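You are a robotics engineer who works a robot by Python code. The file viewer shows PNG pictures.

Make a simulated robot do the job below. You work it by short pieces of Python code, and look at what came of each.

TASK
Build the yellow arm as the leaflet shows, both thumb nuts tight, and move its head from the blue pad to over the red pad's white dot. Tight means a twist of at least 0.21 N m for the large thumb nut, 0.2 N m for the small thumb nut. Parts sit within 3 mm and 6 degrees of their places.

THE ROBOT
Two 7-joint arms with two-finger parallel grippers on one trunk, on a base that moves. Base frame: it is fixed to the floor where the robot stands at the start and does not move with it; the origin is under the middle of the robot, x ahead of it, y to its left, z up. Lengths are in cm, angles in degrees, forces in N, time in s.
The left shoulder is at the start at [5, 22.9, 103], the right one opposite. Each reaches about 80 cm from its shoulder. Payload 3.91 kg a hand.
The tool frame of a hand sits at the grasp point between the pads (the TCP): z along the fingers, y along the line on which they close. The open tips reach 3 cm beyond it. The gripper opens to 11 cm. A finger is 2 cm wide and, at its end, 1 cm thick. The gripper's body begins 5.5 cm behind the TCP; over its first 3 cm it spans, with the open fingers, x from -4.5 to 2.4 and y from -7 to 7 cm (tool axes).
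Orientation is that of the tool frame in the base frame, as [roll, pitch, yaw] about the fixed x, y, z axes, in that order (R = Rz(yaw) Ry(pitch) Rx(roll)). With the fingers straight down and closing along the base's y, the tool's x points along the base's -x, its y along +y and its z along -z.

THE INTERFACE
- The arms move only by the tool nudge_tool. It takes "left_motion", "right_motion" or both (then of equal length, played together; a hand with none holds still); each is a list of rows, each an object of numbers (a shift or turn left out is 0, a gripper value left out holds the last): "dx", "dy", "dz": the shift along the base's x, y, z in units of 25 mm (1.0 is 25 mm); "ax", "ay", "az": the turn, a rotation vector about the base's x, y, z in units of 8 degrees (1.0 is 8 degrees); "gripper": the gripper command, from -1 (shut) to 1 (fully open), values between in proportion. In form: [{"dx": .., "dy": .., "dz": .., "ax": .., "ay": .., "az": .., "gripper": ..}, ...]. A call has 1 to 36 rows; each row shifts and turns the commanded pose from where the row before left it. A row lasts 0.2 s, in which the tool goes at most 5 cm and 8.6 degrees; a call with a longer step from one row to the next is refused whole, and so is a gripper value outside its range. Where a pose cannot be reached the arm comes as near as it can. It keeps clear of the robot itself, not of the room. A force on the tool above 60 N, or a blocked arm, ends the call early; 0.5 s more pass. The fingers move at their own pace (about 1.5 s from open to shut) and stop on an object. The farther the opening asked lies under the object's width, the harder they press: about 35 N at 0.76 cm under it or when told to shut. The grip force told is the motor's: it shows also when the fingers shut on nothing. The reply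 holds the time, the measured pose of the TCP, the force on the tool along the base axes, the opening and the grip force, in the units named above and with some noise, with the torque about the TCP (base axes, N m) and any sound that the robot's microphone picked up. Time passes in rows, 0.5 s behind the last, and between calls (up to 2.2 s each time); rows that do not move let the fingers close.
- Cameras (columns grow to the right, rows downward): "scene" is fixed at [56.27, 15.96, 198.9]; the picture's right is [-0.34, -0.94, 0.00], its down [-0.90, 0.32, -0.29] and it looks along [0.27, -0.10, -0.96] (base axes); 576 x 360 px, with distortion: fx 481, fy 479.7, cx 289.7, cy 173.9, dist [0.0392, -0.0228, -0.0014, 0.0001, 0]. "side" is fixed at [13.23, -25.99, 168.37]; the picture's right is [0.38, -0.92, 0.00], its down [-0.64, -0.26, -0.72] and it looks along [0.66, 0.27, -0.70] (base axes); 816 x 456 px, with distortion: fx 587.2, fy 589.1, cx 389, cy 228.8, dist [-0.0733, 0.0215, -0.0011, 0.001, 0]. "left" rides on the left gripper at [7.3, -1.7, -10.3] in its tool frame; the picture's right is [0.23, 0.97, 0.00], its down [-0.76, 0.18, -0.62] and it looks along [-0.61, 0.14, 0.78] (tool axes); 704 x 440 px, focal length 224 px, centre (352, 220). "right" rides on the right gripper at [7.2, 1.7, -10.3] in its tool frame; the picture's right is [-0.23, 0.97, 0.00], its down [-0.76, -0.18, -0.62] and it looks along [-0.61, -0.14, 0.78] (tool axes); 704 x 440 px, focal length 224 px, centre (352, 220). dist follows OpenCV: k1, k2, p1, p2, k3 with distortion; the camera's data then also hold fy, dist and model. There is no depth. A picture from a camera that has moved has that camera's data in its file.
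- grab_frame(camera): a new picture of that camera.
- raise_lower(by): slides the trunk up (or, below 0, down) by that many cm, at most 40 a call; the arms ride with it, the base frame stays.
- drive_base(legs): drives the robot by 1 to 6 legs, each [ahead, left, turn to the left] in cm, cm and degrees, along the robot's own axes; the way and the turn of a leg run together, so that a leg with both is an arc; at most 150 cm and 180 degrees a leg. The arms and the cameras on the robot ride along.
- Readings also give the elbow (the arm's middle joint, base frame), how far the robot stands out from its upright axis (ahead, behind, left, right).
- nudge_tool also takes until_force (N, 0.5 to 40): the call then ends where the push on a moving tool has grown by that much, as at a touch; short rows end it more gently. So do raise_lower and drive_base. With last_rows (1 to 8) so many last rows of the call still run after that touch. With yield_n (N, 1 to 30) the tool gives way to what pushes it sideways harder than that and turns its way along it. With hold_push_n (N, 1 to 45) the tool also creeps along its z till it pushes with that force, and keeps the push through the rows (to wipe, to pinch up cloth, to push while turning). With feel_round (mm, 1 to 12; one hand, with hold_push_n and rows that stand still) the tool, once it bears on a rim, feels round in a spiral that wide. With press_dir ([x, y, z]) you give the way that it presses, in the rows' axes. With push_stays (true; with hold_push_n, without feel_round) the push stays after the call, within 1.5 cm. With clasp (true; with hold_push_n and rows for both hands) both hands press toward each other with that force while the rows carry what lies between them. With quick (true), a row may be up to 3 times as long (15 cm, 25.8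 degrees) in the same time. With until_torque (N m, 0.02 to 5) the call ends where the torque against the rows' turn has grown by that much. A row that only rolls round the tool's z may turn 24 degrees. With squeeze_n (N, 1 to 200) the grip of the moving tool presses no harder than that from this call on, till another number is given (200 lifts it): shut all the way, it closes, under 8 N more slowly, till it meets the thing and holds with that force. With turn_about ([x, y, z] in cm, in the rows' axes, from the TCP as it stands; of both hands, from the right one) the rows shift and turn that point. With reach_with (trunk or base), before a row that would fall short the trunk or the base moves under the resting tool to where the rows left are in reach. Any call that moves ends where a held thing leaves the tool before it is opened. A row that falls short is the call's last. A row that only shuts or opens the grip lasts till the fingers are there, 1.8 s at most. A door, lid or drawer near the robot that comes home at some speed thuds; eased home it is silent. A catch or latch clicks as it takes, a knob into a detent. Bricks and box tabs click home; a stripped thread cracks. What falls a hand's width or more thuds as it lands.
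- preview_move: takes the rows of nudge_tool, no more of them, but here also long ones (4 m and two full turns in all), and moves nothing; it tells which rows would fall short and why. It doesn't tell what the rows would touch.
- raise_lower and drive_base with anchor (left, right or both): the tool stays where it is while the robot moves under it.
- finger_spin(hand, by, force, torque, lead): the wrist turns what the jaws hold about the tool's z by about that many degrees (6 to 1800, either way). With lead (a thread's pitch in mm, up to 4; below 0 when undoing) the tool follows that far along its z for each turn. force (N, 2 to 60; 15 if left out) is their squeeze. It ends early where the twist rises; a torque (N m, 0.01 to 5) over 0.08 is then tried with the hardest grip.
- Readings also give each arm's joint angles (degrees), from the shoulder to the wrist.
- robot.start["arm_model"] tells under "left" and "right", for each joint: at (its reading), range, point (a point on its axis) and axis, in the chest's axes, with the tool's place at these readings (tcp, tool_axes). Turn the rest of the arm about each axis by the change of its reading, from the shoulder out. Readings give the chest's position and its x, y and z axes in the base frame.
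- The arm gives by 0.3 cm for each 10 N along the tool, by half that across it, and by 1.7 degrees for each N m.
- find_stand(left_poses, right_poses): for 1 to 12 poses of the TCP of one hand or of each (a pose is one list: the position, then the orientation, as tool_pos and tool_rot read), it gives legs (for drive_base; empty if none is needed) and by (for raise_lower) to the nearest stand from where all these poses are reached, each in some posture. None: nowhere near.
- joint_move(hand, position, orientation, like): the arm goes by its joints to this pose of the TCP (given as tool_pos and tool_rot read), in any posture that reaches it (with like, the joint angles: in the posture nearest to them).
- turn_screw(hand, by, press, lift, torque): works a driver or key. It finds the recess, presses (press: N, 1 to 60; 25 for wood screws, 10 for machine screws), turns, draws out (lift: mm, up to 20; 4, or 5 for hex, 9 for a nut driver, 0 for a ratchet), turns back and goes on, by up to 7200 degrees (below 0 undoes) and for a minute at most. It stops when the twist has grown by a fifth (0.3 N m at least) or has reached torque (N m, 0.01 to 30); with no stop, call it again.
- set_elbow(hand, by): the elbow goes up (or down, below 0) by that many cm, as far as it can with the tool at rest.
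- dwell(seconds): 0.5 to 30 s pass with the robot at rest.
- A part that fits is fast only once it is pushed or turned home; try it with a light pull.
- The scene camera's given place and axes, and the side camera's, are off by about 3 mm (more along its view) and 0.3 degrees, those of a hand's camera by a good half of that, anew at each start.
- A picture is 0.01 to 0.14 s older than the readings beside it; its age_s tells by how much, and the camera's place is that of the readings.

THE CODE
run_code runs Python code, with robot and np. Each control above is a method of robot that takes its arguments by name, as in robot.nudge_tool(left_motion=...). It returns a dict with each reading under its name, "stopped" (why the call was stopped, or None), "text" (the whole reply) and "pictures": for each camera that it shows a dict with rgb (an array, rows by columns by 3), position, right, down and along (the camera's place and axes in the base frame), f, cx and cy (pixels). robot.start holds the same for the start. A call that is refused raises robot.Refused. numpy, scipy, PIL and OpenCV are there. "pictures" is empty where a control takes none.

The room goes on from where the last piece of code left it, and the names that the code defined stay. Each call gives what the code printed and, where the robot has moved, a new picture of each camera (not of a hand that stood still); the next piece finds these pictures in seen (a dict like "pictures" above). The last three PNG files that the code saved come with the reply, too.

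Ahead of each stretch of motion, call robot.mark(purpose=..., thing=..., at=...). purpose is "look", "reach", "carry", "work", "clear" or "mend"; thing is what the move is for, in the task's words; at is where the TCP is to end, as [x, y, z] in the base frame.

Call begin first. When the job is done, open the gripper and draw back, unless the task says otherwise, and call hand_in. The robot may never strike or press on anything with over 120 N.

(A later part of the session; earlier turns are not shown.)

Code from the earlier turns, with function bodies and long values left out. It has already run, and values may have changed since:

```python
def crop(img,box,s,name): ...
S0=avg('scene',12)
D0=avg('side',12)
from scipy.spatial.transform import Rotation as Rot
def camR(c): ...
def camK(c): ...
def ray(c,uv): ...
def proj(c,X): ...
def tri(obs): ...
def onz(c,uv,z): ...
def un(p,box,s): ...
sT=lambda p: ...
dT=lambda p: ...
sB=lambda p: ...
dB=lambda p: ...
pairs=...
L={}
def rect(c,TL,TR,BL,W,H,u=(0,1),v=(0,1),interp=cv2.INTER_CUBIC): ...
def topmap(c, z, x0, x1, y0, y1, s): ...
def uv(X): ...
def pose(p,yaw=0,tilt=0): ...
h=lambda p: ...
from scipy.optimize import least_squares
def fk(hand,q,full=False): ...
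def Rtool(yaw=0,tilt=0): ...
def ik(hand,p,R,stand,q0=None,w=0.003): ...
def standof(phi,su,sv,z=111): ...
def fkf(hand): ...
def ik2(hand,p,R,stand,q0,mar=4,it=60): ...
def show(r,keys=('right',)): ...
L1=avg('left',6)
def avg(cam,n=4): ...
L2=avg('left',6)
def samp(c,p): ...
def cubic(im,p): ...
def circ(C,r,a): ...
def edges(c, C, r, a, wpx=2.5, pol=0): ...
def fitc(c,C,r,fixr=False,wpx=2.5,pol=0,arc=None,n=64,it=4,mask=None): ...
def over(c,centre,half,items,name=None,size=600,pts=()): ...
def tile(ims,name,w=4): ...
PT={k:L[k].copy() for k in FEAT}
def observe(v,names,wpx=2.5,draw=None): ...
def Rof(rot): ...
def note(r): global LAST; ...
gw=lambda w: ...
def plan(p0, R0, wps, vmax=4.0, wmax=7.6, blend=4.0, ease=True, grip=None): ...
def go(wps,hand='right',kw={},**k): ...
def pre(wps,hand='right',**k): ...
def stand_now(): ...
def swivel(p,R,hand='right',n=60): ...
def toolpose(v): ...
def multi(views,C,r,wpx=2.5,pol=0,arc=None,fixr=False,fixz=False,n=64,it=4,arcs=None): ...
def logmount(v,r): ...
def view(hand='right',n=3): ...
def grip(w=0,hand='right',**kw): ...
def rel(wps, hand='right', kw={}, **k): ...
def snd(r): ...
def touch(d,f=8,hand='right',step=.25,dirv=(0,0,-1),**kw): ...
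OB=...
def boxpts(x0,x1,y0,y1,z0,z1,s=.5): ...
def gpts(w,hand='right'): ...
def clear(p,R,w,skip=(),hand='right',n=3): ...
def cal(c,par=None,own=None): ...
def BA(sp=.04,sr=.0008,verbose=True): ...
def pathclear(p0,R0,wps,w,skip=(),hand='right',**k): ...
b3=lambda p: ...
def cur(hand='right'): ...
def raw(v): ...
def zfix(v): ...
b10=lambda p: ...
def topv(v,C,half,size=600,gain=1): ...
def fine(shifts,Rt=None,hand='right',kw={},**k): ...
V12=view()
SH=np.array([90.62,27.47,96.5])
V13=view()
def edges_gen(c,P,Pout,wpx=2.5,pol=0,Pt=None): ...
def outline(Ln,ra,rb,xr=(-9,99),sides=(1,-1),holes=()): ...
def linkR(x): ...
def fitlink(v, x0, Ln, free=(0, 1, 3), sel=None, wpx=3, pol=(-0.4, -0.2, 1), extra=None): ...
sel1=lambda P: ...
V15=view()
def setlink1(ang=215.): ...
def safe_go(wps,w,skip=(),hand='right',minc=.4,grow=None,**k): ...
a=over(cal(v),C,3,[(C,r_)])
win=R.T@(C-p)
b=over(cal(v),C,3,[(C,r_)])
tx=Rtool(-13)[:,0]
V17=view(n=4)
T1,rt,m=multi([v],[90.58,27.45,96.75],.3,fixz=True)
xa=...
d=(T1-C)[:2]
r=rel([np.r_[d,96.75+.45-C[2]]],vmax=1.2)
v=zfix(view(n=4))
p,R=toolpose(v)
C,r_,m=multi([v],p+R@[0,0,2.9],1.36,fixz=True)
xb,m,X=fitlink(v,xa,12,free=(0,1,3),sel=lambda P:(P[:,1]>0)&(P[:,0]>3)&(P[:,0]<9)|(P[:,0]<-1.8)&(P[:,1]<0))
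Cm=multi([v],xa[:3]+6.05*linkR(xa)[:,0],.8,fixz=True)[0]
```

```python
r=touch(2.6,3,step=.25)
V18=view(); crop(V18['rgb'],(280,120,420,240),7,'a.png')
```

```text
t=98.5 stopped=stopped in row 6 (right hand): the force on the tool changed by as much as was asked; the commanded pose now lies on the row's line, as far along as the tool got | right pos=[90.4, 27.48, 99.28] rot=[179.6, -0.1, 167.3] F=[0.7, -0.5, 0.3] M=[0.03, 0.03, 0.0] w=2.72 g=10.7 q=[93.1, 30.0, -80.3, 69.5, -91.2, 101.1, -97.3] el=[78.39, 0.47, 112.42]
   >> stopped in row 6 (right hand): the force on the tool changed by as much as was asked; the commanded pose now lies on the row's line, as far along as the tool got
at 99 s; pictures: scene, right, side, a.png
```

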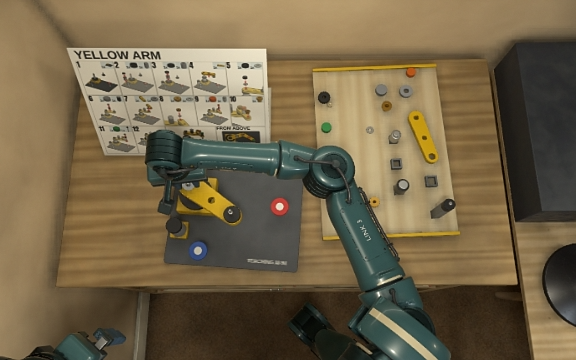

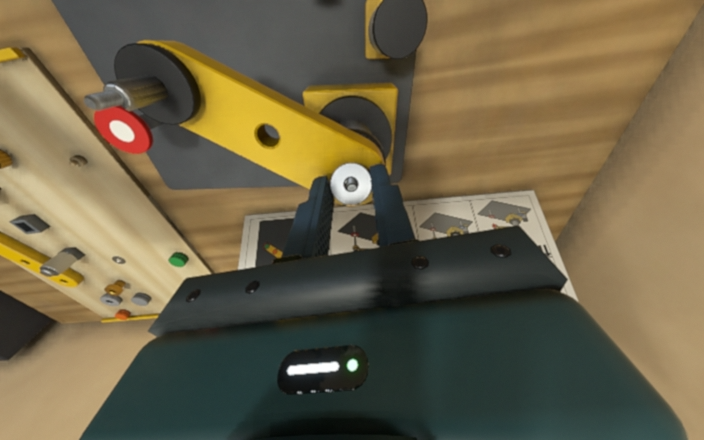

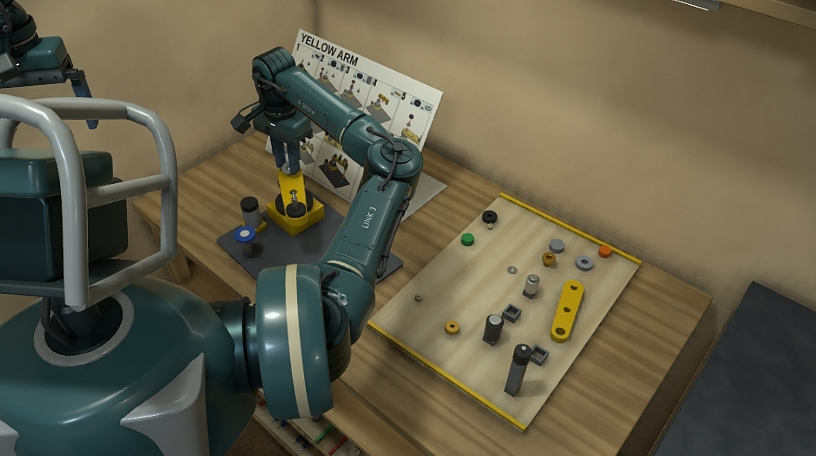

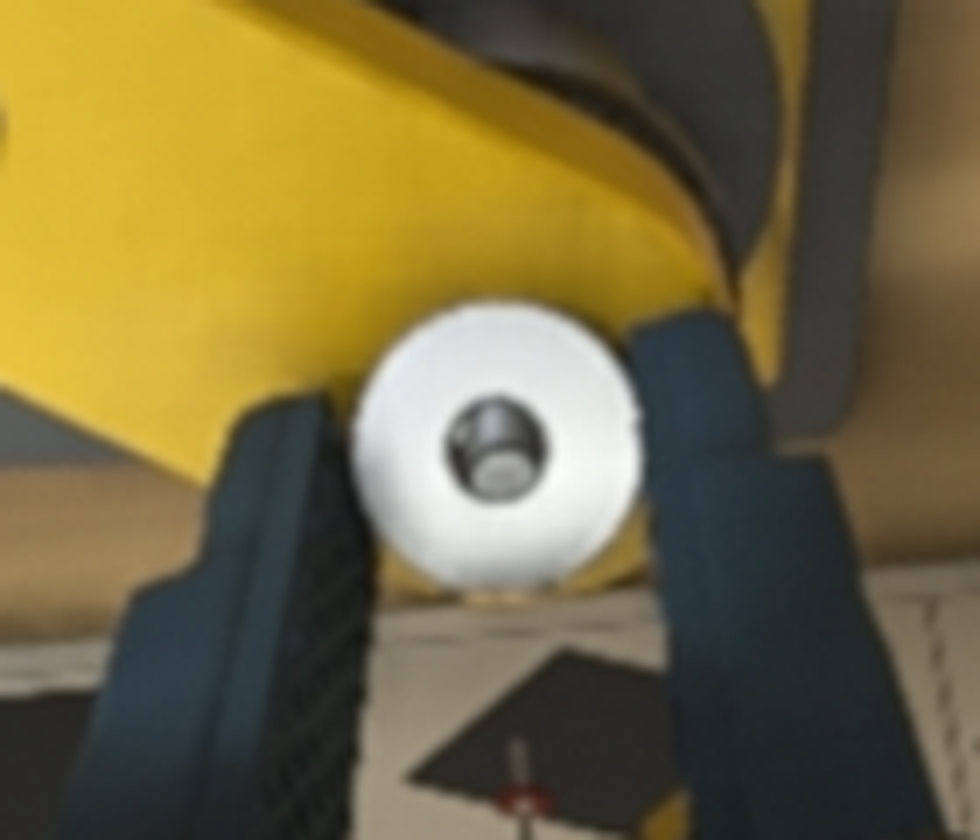

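```python
robot.mark(purpose='mend',thing='large washer, caught on the thread tip',at=[90.6,27.4,98.1])
r=note(robot.nudge_tool(right_motion=[dict(dx=.1/2.5,dy=-.03/2.5),dict(dx=.08/2.5,dy=-.02/2.5)]+[dict(dz=-.15/2.5)]*11,until_force=4)); show(r); snd(r)
V18=view(); crop(V18['rgb'],(280,120,420,240),7,'a.png')
```

```text
t=100.3 stopped=stopped in row 7 (right hand): the force on the tool changed by as much as was asked; the commanded pose now lies on the row's line, as far along as the tool got | right pos=[90.64, 27.52, 99.06] rot=[179.6, -0.1, 167.3] F=[-0.5, -0.9, -0.5] M=[0.01, 0.0, 0.0] w=2.72 g=10.2 q=[93.0, 29.9, -80.4, 68.9, -91.4, 100.9, -97.8] el=[78.45, 0.43, 112.26]
   >> stopped in row 7 (right hand): the force on the tool changed by as much as was asked; the commanded pose now lies on the row's line, as far along as the tool got
at 100 s; pictures: scene, side, a.png
```

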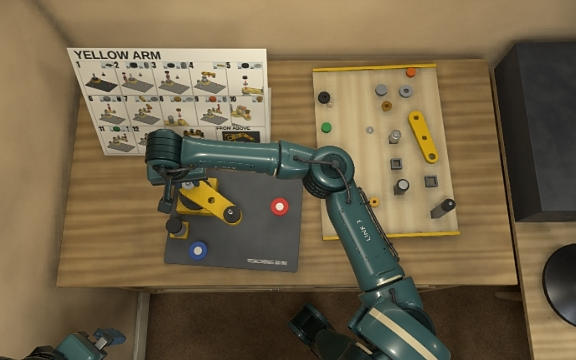

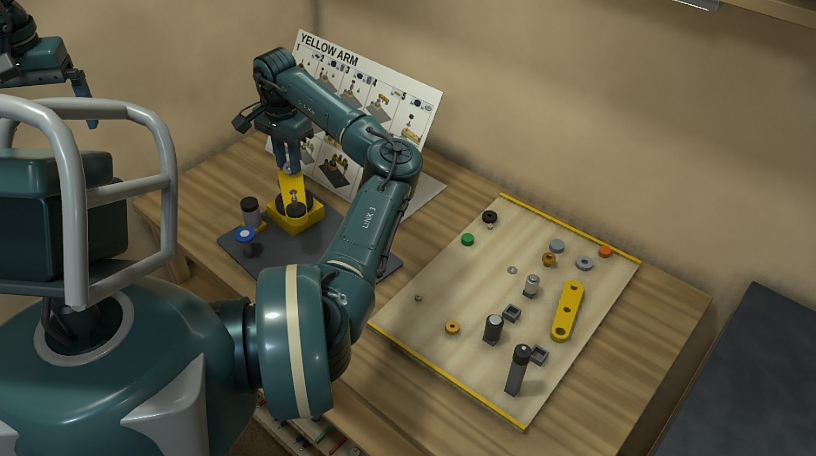

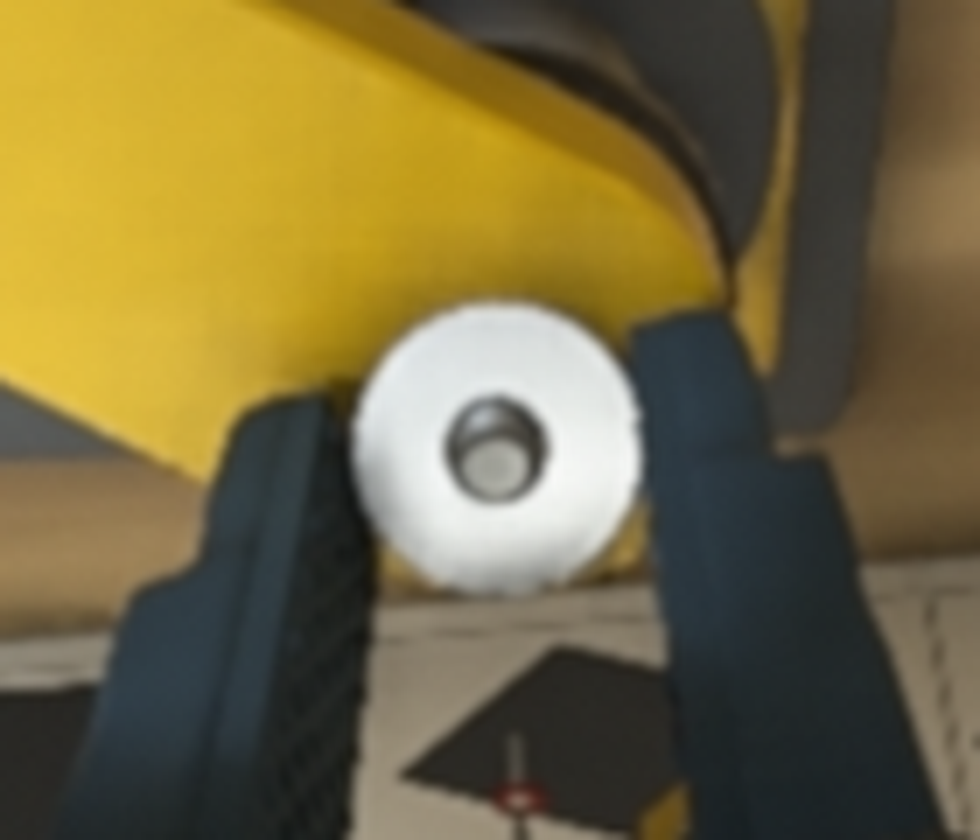

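```python
V18=view(n=8); v=zfix(V18); p,R=toolpose(v); c_=cal(v)
def tcirc(x,r_,a,R,p,dz=0):
    Q=R@Rot.from_euler('YX',[x[3],x[4]],degrees=True).as_matrix(); n=np.stack([np.cos(a),np.sin(a),0*a],1)@Q.T
    return p+R@np.array(x[:3])+r_*n+dz*Q[:,2],n,Q[:,2]
def fittilt(v,x0,r_,free,pol=0):
    p,R=toolpose(v); c_=cal(v); a=np.linspace(0,2*np.pi,72,endpoint=False); x=np.array(x0,float); free=list(free)
    for k in range(4):
        X,n,z=tcirc(x,r_,a,R,p); E,N,st=edges_gen(c_,X,X+.01*n,3 if k<2 else 1.5,pol,X+.01*np.cross(n,z)); w=np.clip(st/np.percentile(st,50),0,1)
        def f(y):
            z=x.copy(); z[free]=y; return w*np.sum((proj(c_,tcirc(z,r_,a,R,p)[0])-E)*N,1)
        s=least_squares(f,x[free],loss='cauchy',f_scale=.3); x[free]=s.x
    return x,np.median(np.abs(s.fun)),tcirc(x,r_,a,R,p)[0]
for t0 in (-25,25):
    x,m,X=fittilt(v,[0,0,2.8,t0,0],1.37,(0,1,2,3)); print(x,m,p+R@x[:3])
x,m,X=fittilt(v,[0,0,2.8,-25,0],1.37,(0,1,2,3))
print('disc',multi([v],[90.65,27.47,87.46],4,fixz=True,fixr=True,arc=[(90,190)]),'mid',multi([v],[85.6,23.95,95.05],.7,fixz=True))
for z in (96.4,96.6,96.8): print(z,onz(c_,un((496,468),(280,120),7),z))
D3=avg('side',4); L4=view('left',4); S3=avg('scene',4)
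tile([over(cal(q),[90.6,27.45,96.2],3,[X,([90.6,27.45,96.7],.3)],size=500) for q in (v,D3,L4)],'a.png')
tile([over(cal(q),[90.6,27.45,96.2],1.5,[([90.62,27.47,96.7],.3),([90.62,27.47,96.3],.4),([90.62,27.47,94.9],.7)],size=500) for q in (L2,L1,D0,V15,V17,V12)],'b.png',3)
```

```text
[  0.15   0.03   2.62 -38.14   0.  ] 0.06955994942438061 [90.43 27.55 96.44]
[ 0.16  0.04  2.66 16.39  0.  ] 0.23165920737375895 [90.43 27.56 96.4 ]
disc (array([90.48, 27.46, 87.46]), np.float64(3.999997677532694), 0.11661636434795745) mid (array([85.51, 23.96, 95.05]), np.float64(0.6974992574267668), 0.06902602748675635)
96.4 [90.64 27.45 96.4 ]
96.6 [90.54 27.5  96.6 ]
96.8 [90.43 27.55 96.8 ]
at 100 s; pictures: a.png, b.png
```

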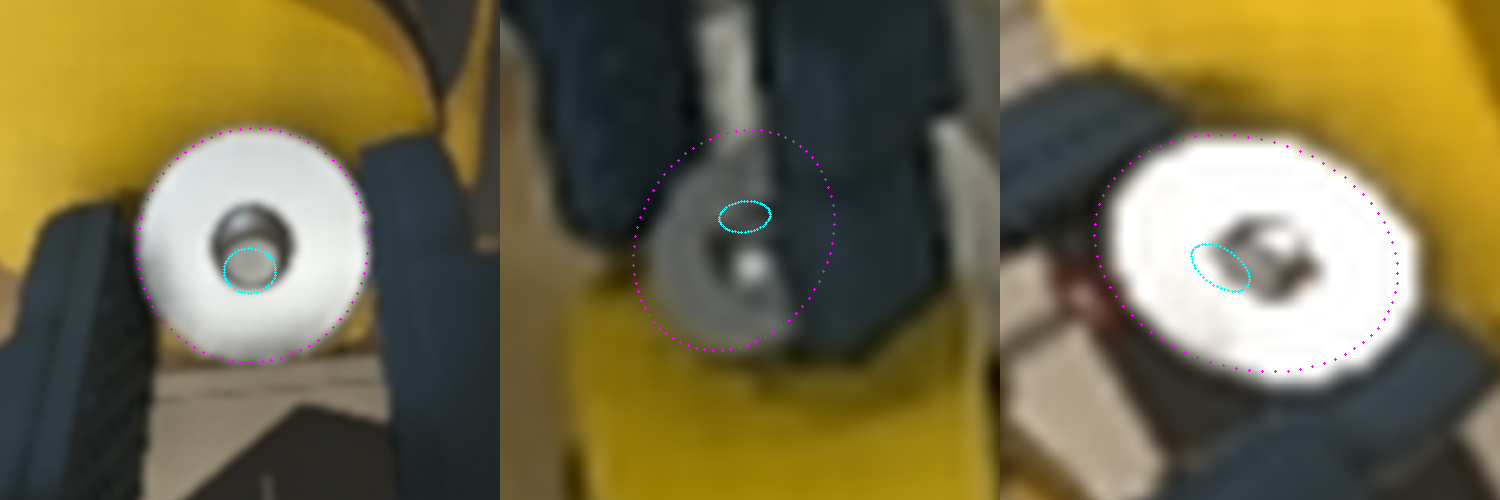

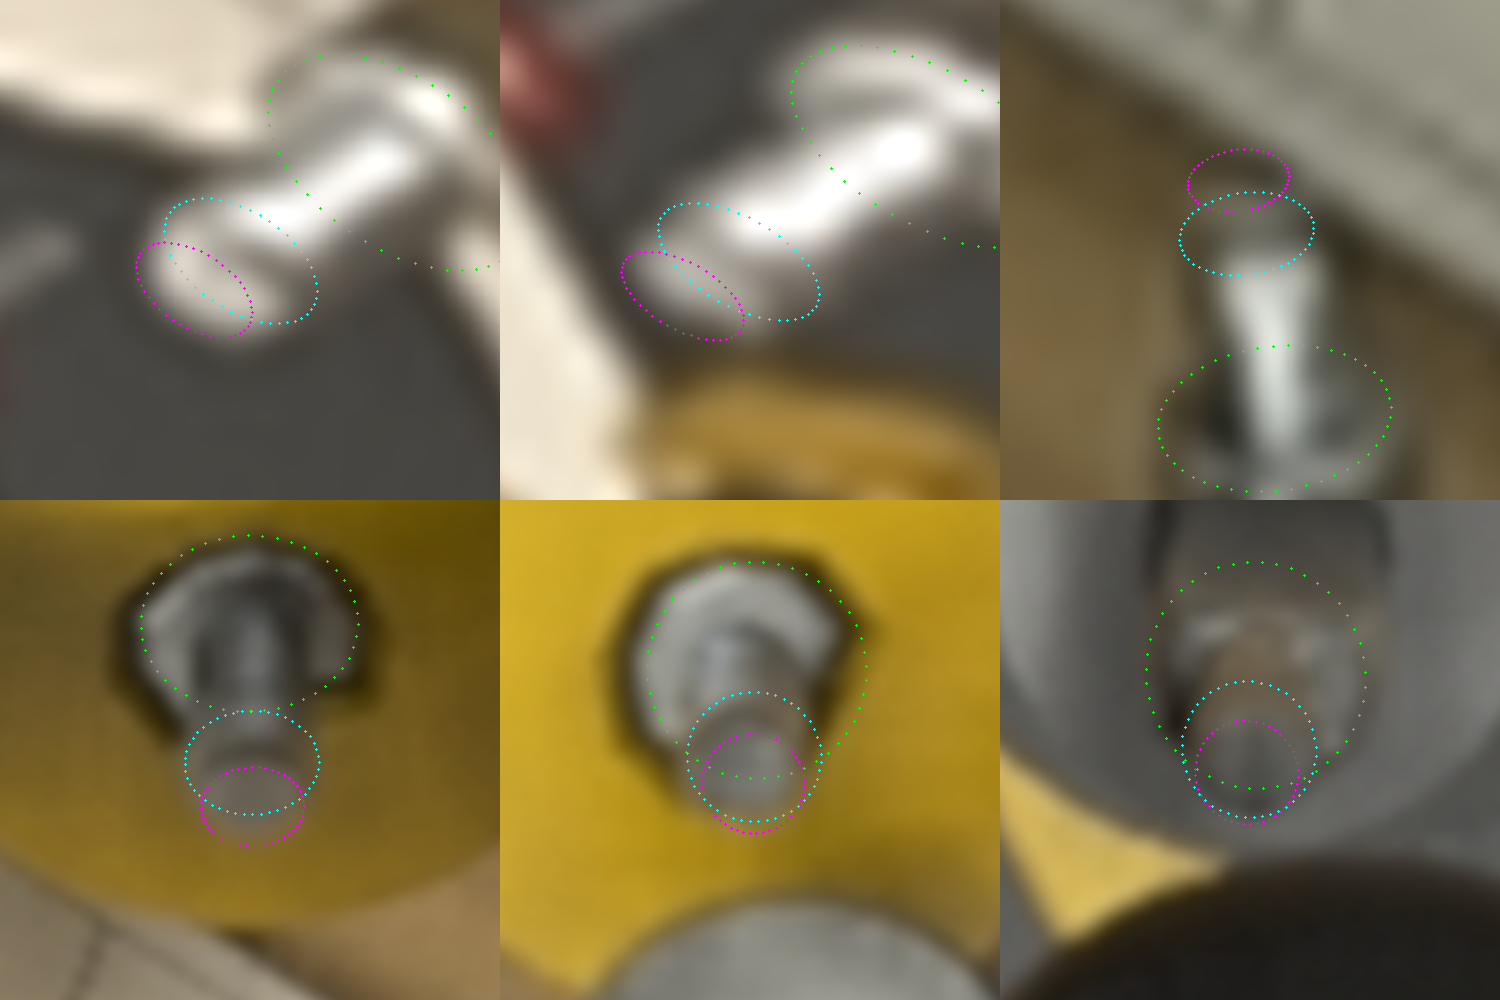

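```python
p,R=cur(); piv=R@np.array([.08,0,2.8]); axv=R[:,1]
rows=[dict(zip(('ax','ay','az'),map(float,axv*a/8))) for a in (3,5.5,6,6,4,2)]
Rn=Rot.from_rotvec(axv*np.radians(26.5)).as_matrix(); pn=p+piv-Rn@piv; print(pn,uv(pn-19*(Rn@R)[:,2]))
t=robot.preview_move(right_motion=plan(p,R,[(pn,Rn@R),(pn-[0,0,1.5],None),(pn+[0,0,4],None)]))['text']; print(t,clear(pn,Rn@R,2.7,['shaft']))
assert 'every row' in t
r=note(robot.nudge_tool(right_motion=rows,turn_about=list(map(float,piv)),until_force=6)); show(r); snd(r)
V19=view(); crop(V19['rgb'],(280,120,420,240),7,'a.png')
```

```text
[91.82 27.23 98.73] [ 85.89  57.3  115.71]
every row is in reach [(0.5, 'finger', 'A1_0'), (0.5, 'finger', 'A1_1'), (0.7, 'finger', 'A1_2')]
t=101.9 stopped=None | right pos=[91.69, 27.23, 98.74] rot=[180.0, -26.4, 167.4] F=[2.0, -0.8, -0.5] M=[-0.02, -0.09, 0.03] w=2.72 g=10.7 q=[90.8, 20.0, -75.4, 35.5, -77.8, 112.1, -115.6] el=[77.75, 5.81, 111.39]
at 102 s; pictures: scene, right, side, a.png
```

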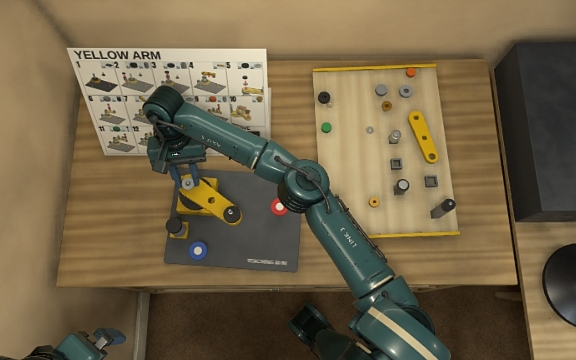

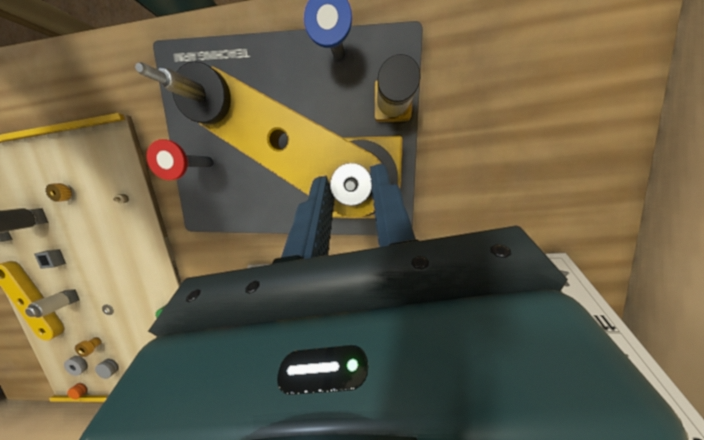

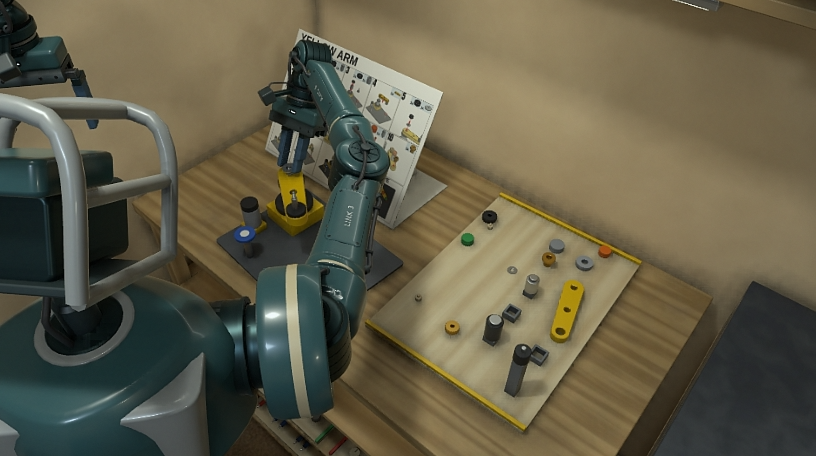

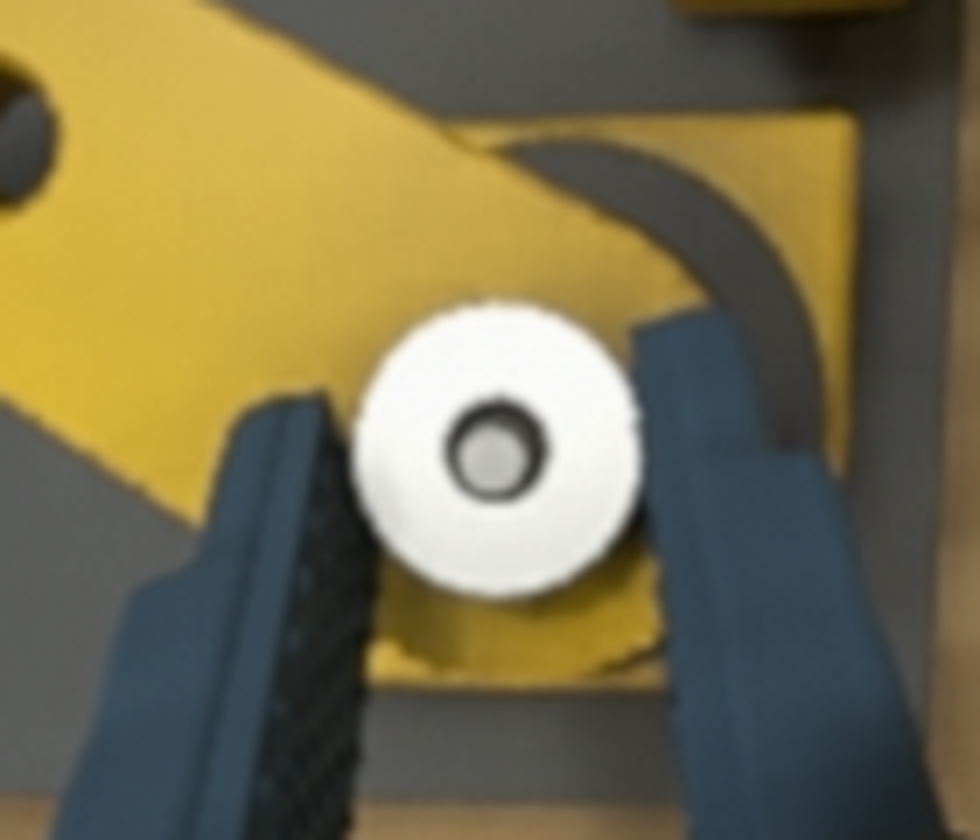

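```python
robot.mark(purpose='carry',thing='large washer onto the base shaft',at=[91.8,27.2,98.1])
r=note(robot.nudge_tool(right_motion=[dict(dx=.07/2.5,dy=-.05/2.5,dz=-.05/2.5)]+[dict(dz=-.15/2.5)]*8,until_force=3)); show(r); snd(r)
V19=view(); crop(V19['rgb'],(280,120,420,240),7,'a.png')
D3=avg('side',3); L4=view('left',3); tile([over(cal(q),[90.6,27.45,96.2],3,[([90.6,27.45,96.6],.3)],size=500) for q in (D3,L4)],'b.png')
```

```text
t=103.6 stopped=stopped in row 6 (right hand): the force on the tool changed by as much as was asked; the commanded pose now lies on the row's line, as far along as the tool got | right pos=[91.96, 27.27, 98.35] rot=[180.0, -26.3, 167.4] F=[-0.2, 0.0, 0.8] M=[0.05, 0.0, 0.03] w=2.72 g=10.3 q=[90.5, 19.9, -75.6, 35.1, -78.0, 111.7, -116.1] el=[77.55, 6.21, 111.19]
   >> stopped in row 6 (right hand): the force on the tool changed by as much as was asked; the commanded pose now lies on the row's line, as far along as the tool got
at 104 s; pictures: scene, right, side, a.png, b.png
```

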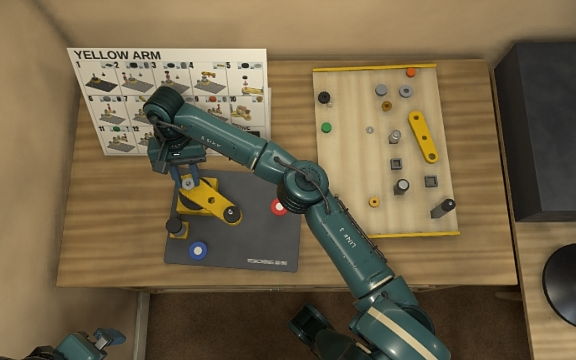

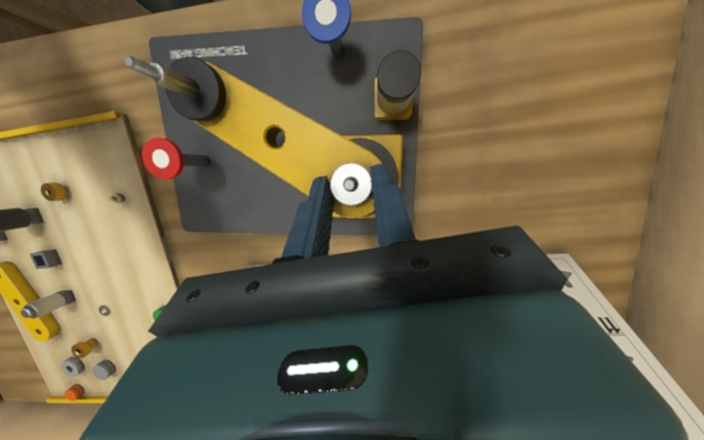

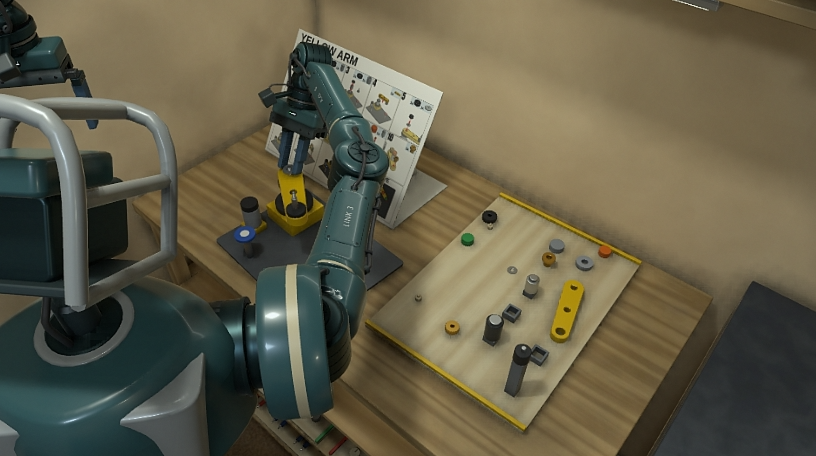

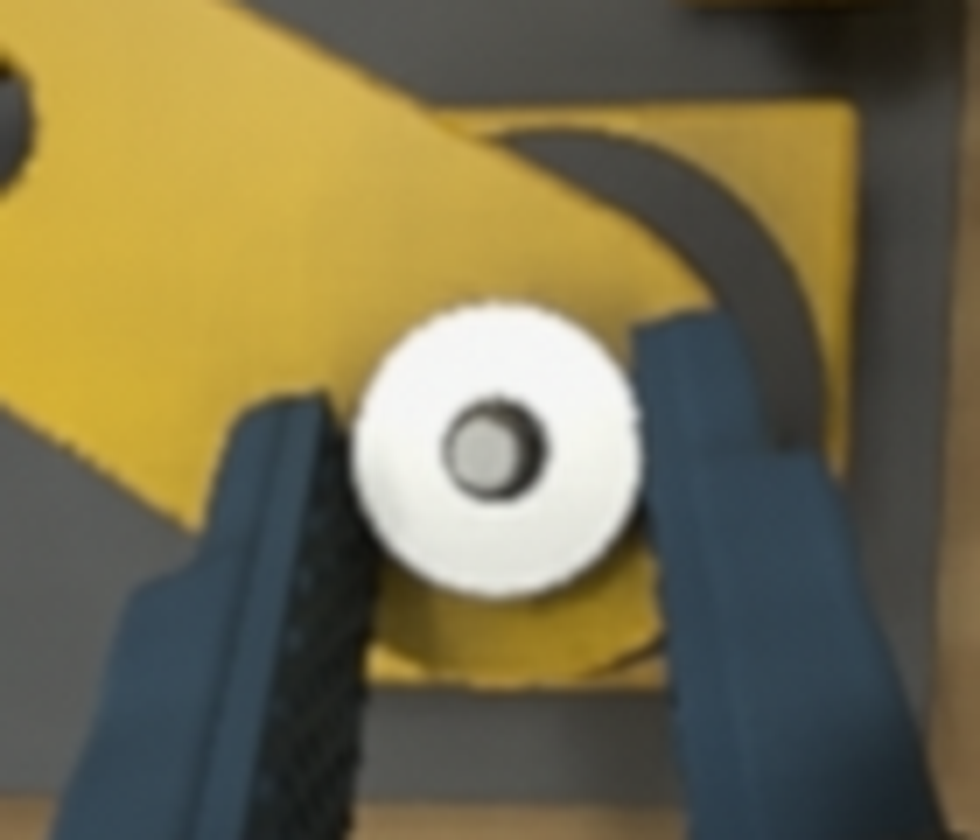

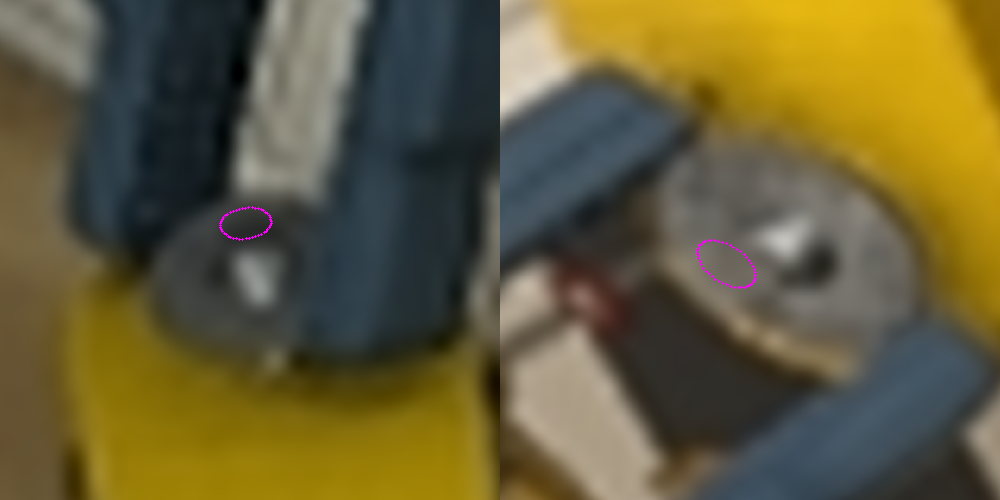

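```python
robot.mark(purpose='clear',thing='large washer',at=[92,27,103])
r=grip(4.2,squeeze_n=200)
V20=view(); observe(V20,['blue','red'],wpx=3)
bn,rn,m=multi([V13,S0,D0],L['blacknut'],.4,wpx=2.5); print(bn,rn,m,L['blacknut'])
print(multi([V13],L['blacknut'],1.55,fixz=True,wpx=3))
bn=np.array([105.08,-11.14,84.2])
OB['peg2']=(*tri([(cal(V13),un((925,325),(150,0),3.5)),(cal(S0),pairs['peg2'][0])])[0][:2],.62,83.5); print(OB['peg2'])
for yaw in (0,-8,-15): print(yaw,clear(np.r_[bn[:2],86.2],Rtool(yaw),4.2,['blacknut']))
crop(V20['rgb'],(280,120,420,240),5,'a.png')
p,R=cur()
robot.mark(purpose='reach',thing='large black thumb nut (step 5)',at=[105.1,-11.1,86.2])
W=[(p+[-.5,0,5],R),([92,8,102],None),([bn[0]-2,bn[1]+2,95],Rtool(-5)),([bn[0],bn[1],90.3],None)]
r=safe_go(W,4.2,['A1'],blend=3)
V21=view(); crop(V21['rgb'],(250,60,450,240),5,'b.png')
D3=avg('side',3); L4=view('left',3); tile([over(cal(q),[90.6,27.45,95.5],3,[([90.6,27.45,95.2],1.36)],size=500) for q in (D3,L4)],'c.png')
```

```text
t=104.2 stopped=None | right pos=[91.96, 27.26, 98.35] rot=[180.0, -26.3, 167.4] F=[-0.2, -0.8, -0.2] M=[0.0, -0.02, -0.02] w=4.2 g=0.1 q=[90.4, 19.9, -75.6, 35.1, -78.0, 111.7, -116.1] el=[77.55, 6.21, 111.19]
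[105.12 -11.19  84.21] 0.4512334896217726 0.19311760940896844 [105.09 -11.11  84.2 ]
(array([105.05, -11.27,  84.2 ]), np.float64(1.6123650200725792), 0.3215441573917036)
(np.float64(102.98872756356265), np.float64(-11.88760494127168), 0.62, 83.5)
0 [(1.1, 'finger', 'peg2'), (5.7, 'finger', 'green'), (6.1, 'finger', 'rim10')]
-8 [(0.8, 'finger', 'peg2'), (6.0, 'finger', 'green'), (6.5, 'finger', 'rim10')]
-15 [(0.6, 'finger', 'peg2'), (6.2, 'finger', 'green'), (6.9, 'finger', 'rim10')]
[(1.6, 'finger', 'shaft', 0), (1.8, 'finger', 'shaft', 0)] every row is in reach
t=107.7 stopped=None | right pos=[105.0, -11.18, 90.19] rot=[179.7, -0.4, 175.1] F=[-0.6, 0.3, 0.0] M=[0.01, -0.01, 0.01] w=4.2 g=0.1 q=[89.0, 60.1, -90.7, 41.1, -88.7, 88.8, -163.7] el=[75.55, -15.17, 109.76]
at 108 s; pictures: scene, right, side, a.png, b.png, c.png
```

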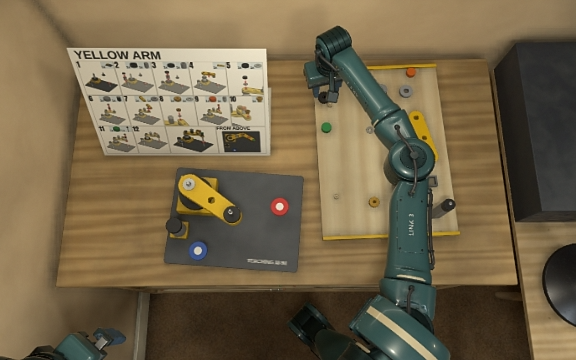

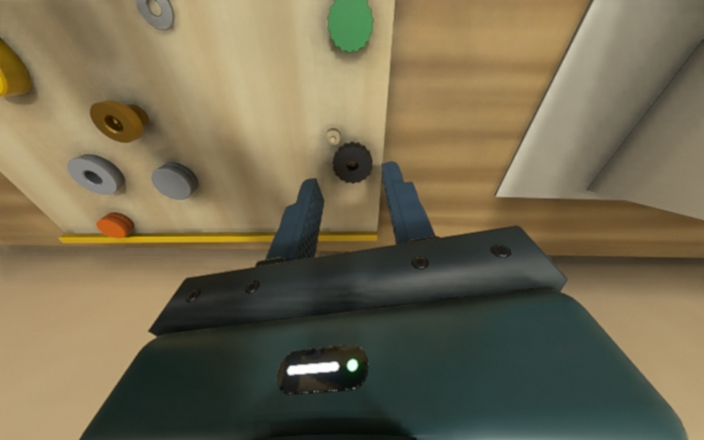

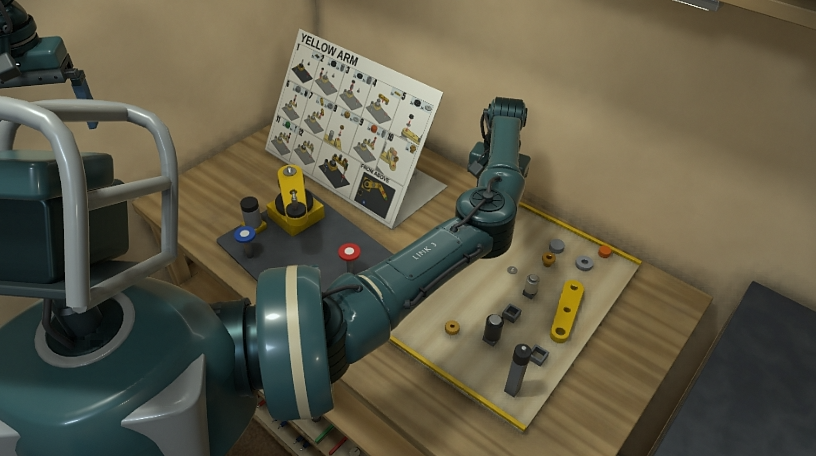

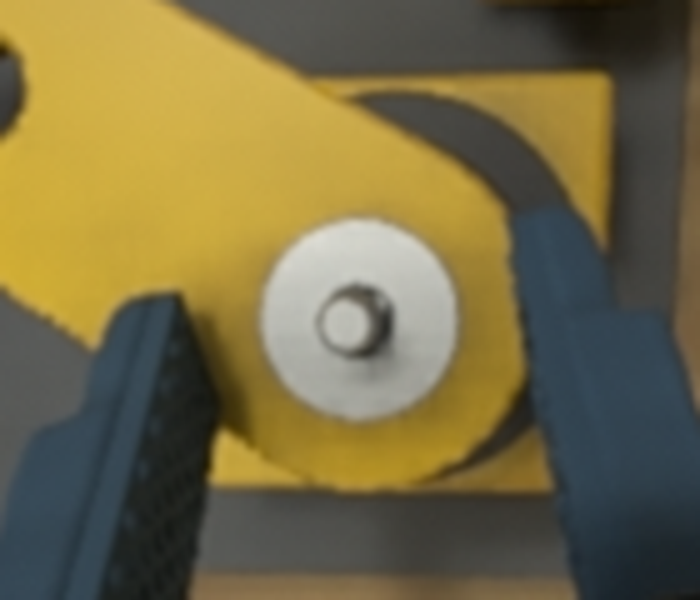

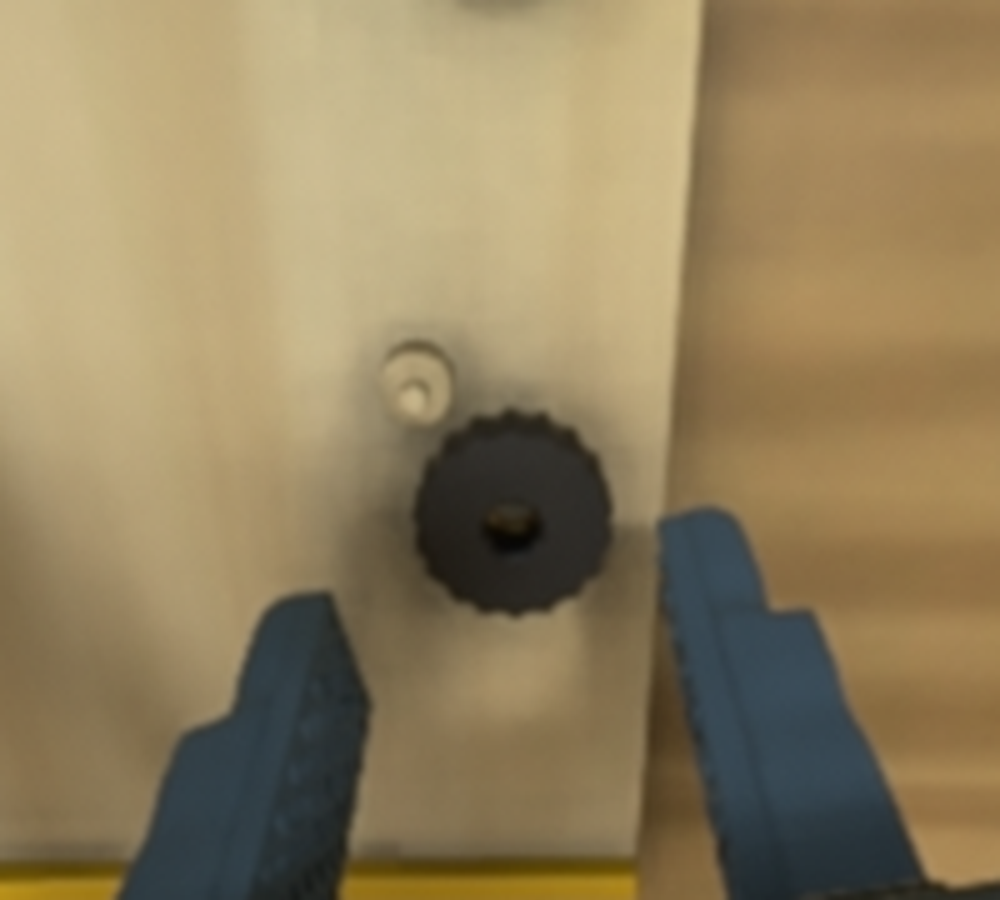

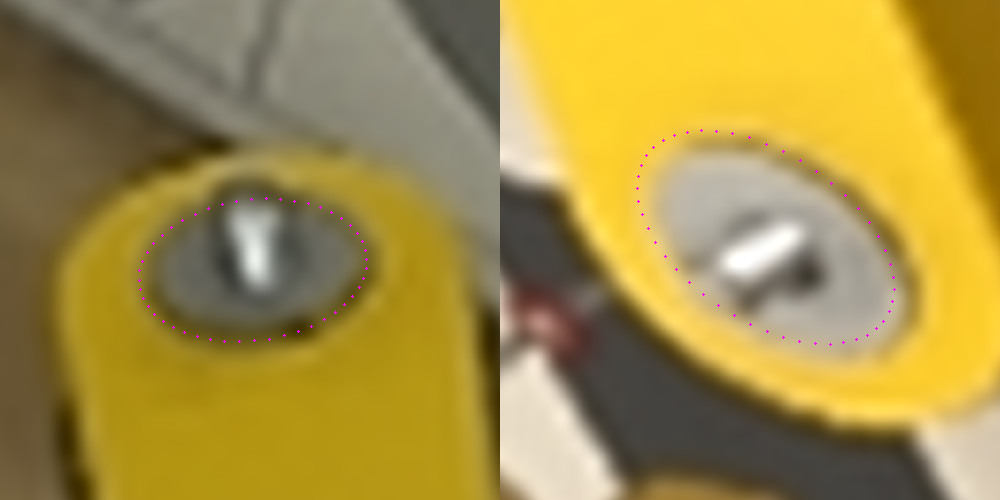

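```python
print(multi([V21,V13,D0,S0],bn,1.58,wpx=3,arcs=[[(-90,90)],[(-90,90)],[(-70,90)],[(-110,60)]]))
v=zfix(V21); p,R=toolpose(v); C,r_,m=multi([v],bn,1.58,fixz=True,wpx=3,arc=[(-100,100)]); Ch,rh,m2=multi([v],bn,.42,fixz=True,wpx=2); print(p,C,r_,m,Ch,rh)
a=over(cal(v),C,3,[(C,r_),(Ch,rh)])
r=rel([np.r_[((C+Ch)/2-p)[:2],86.2-p[2]]],vmax=2)
v=zfix(view()); p,R=toolpose(v); C,r_,m=multi([v],C,r_,fixz=True,wpx=3,arc=[(-100,100)]); Ch,rh,m2=multi([v],C,.42,fixz=True,wpx=2); print(R.T@(C-p),r_,R.T@(Ch-p),rh)
b=over(cal(v),C,3,[(C,r_),(Ch,rh),(C-[0,0,1.34],r_)]); tile([a,b],'a.png')
```

```text
(array([105.2 , -11.18,  84.16]), np.float64(1.5409928210468045), 0.13501979148413434)
[105.09 -11.24  90.22] [105.17 -11.12  84.2 ] 1.5730718016305267 0.13362733878636346 [105.21 -11.15  84.2 ] 0.4198123560340824
t=108.8 stopped=None | right pos=[105.35, -11.0, 86.25] rot=[179.8, -0.3, 175.1] F=[-0.3, 0.5, -0.5] M=[0.01, -0.01, -0.01] w=4.2 g=0.0 q=[83.9, 58.6, -90.5, 38.8, -87.2, 84.2, -164.6] el=[75.97, -14.58, 108.26]
[ 0.09 -0.07  2.09] 1.5856821688181166 [ 0.09 -0.07  2.09] 0.44803211283108885
at 109 s; pictures: scene, right, side, a.png
```

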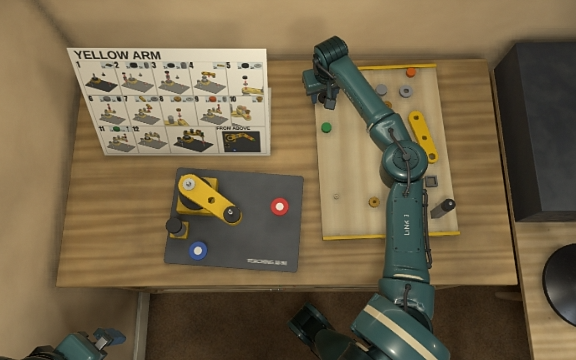

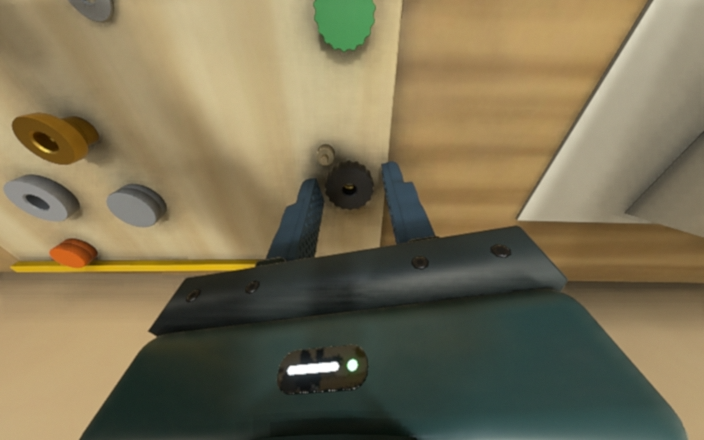

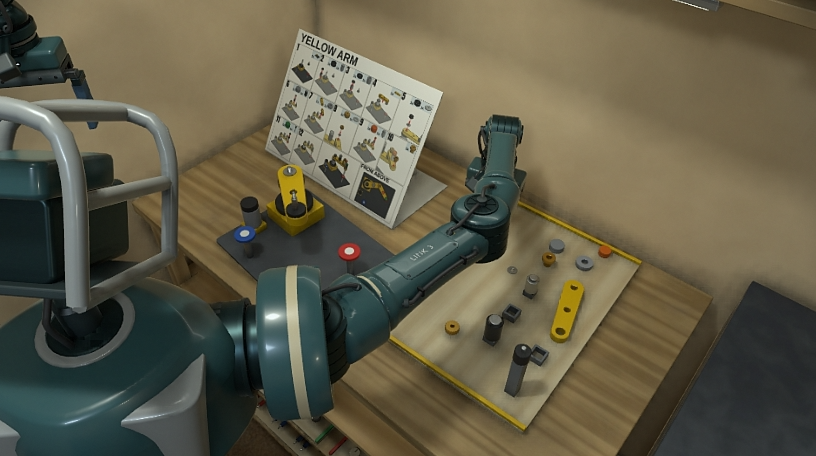

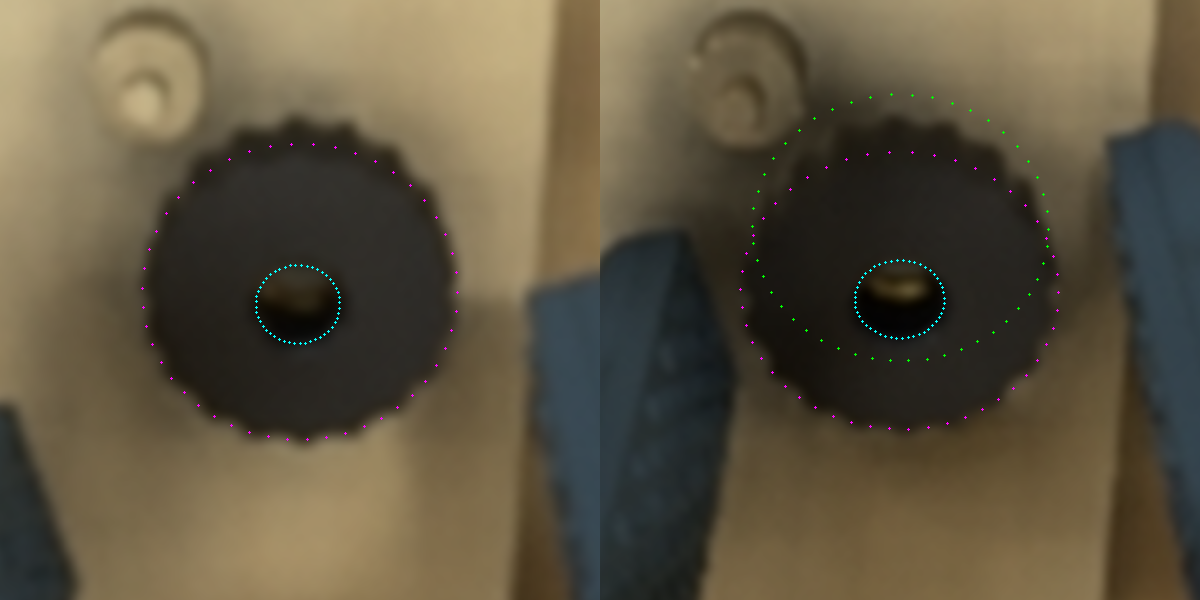

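```python
d=(C-p)[:2]*.9
r=note(robot.nudge_tool(right_motion=[dict(dx=float(d[0]/2.5),dy=float(d[1]/2.5)),dict(gripper=-1)])); show(r)
v=zfix(view()); p,R=toolpose(v); C,r_,m=multi([v],C,r_,fixz=True,wpx=3,arc=[(-70,70)],fixr=True); Ch,rh,m2=multi([v],C,.43,fixz=True,wpx=2); print(R.T@(C-p),r_,R.T@(Ch-p),rh); nin=R.T@((C+Ch)/2-p)
assert 2.8<r['right_width']<3.3
del OB['blacknut']
robot.mark(purpose='carry',thing='large thumb nut onto the base shaft',at=[90.6,27.5,99.6])
p,R=cur()
r=safe_go([(p+[-1,0,8],R),([94,12,102.5],None),(np.r_[SH[:2],101.2],Rtool(5))],3.1,blend=4)
V22=view(n=4); crop(V22['rgb'],(230,40,450,240),5,'a.png')
```

```text
t=109.6 stopped=None | right pos=[105.1, -11.12, 86.26] rot=[179.8, -0.3, 175.0] F=[-0.1, 1.1, -0.3] M=[-0.01, -0.01, 0.02] w=3.09 g=35.1 q=[83.9, 59.1, -90.5, 39.7, -87.3, 84.1, -164.2] el=[75.44, -14.99, 108.05]
[-0.01  0.03  2.07] 1.5856792971867988 [-0.03  0.01  2.07] 0.4370485402405446
[(1.0, 'finger', 'peg2', 0), (1.5, 'finger', 'shaft', 12)] every row is in reach
t=112.8 stopped=None | right pos=[90.67, 27.39, 101.26] rot=[179.7, 0.1, -175.2] F=[0.5, -0.2, -0.4] M=[-0.01, 0.02, 0.01] w=3.09 g=35.2 q=[98.5, 29.4, -85.6, 67.5, -86.4, 100.5, -115.8] el=[78.23, 0.47, 114.85]
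at 113 s; pictures: scene, right, side, a.png
```

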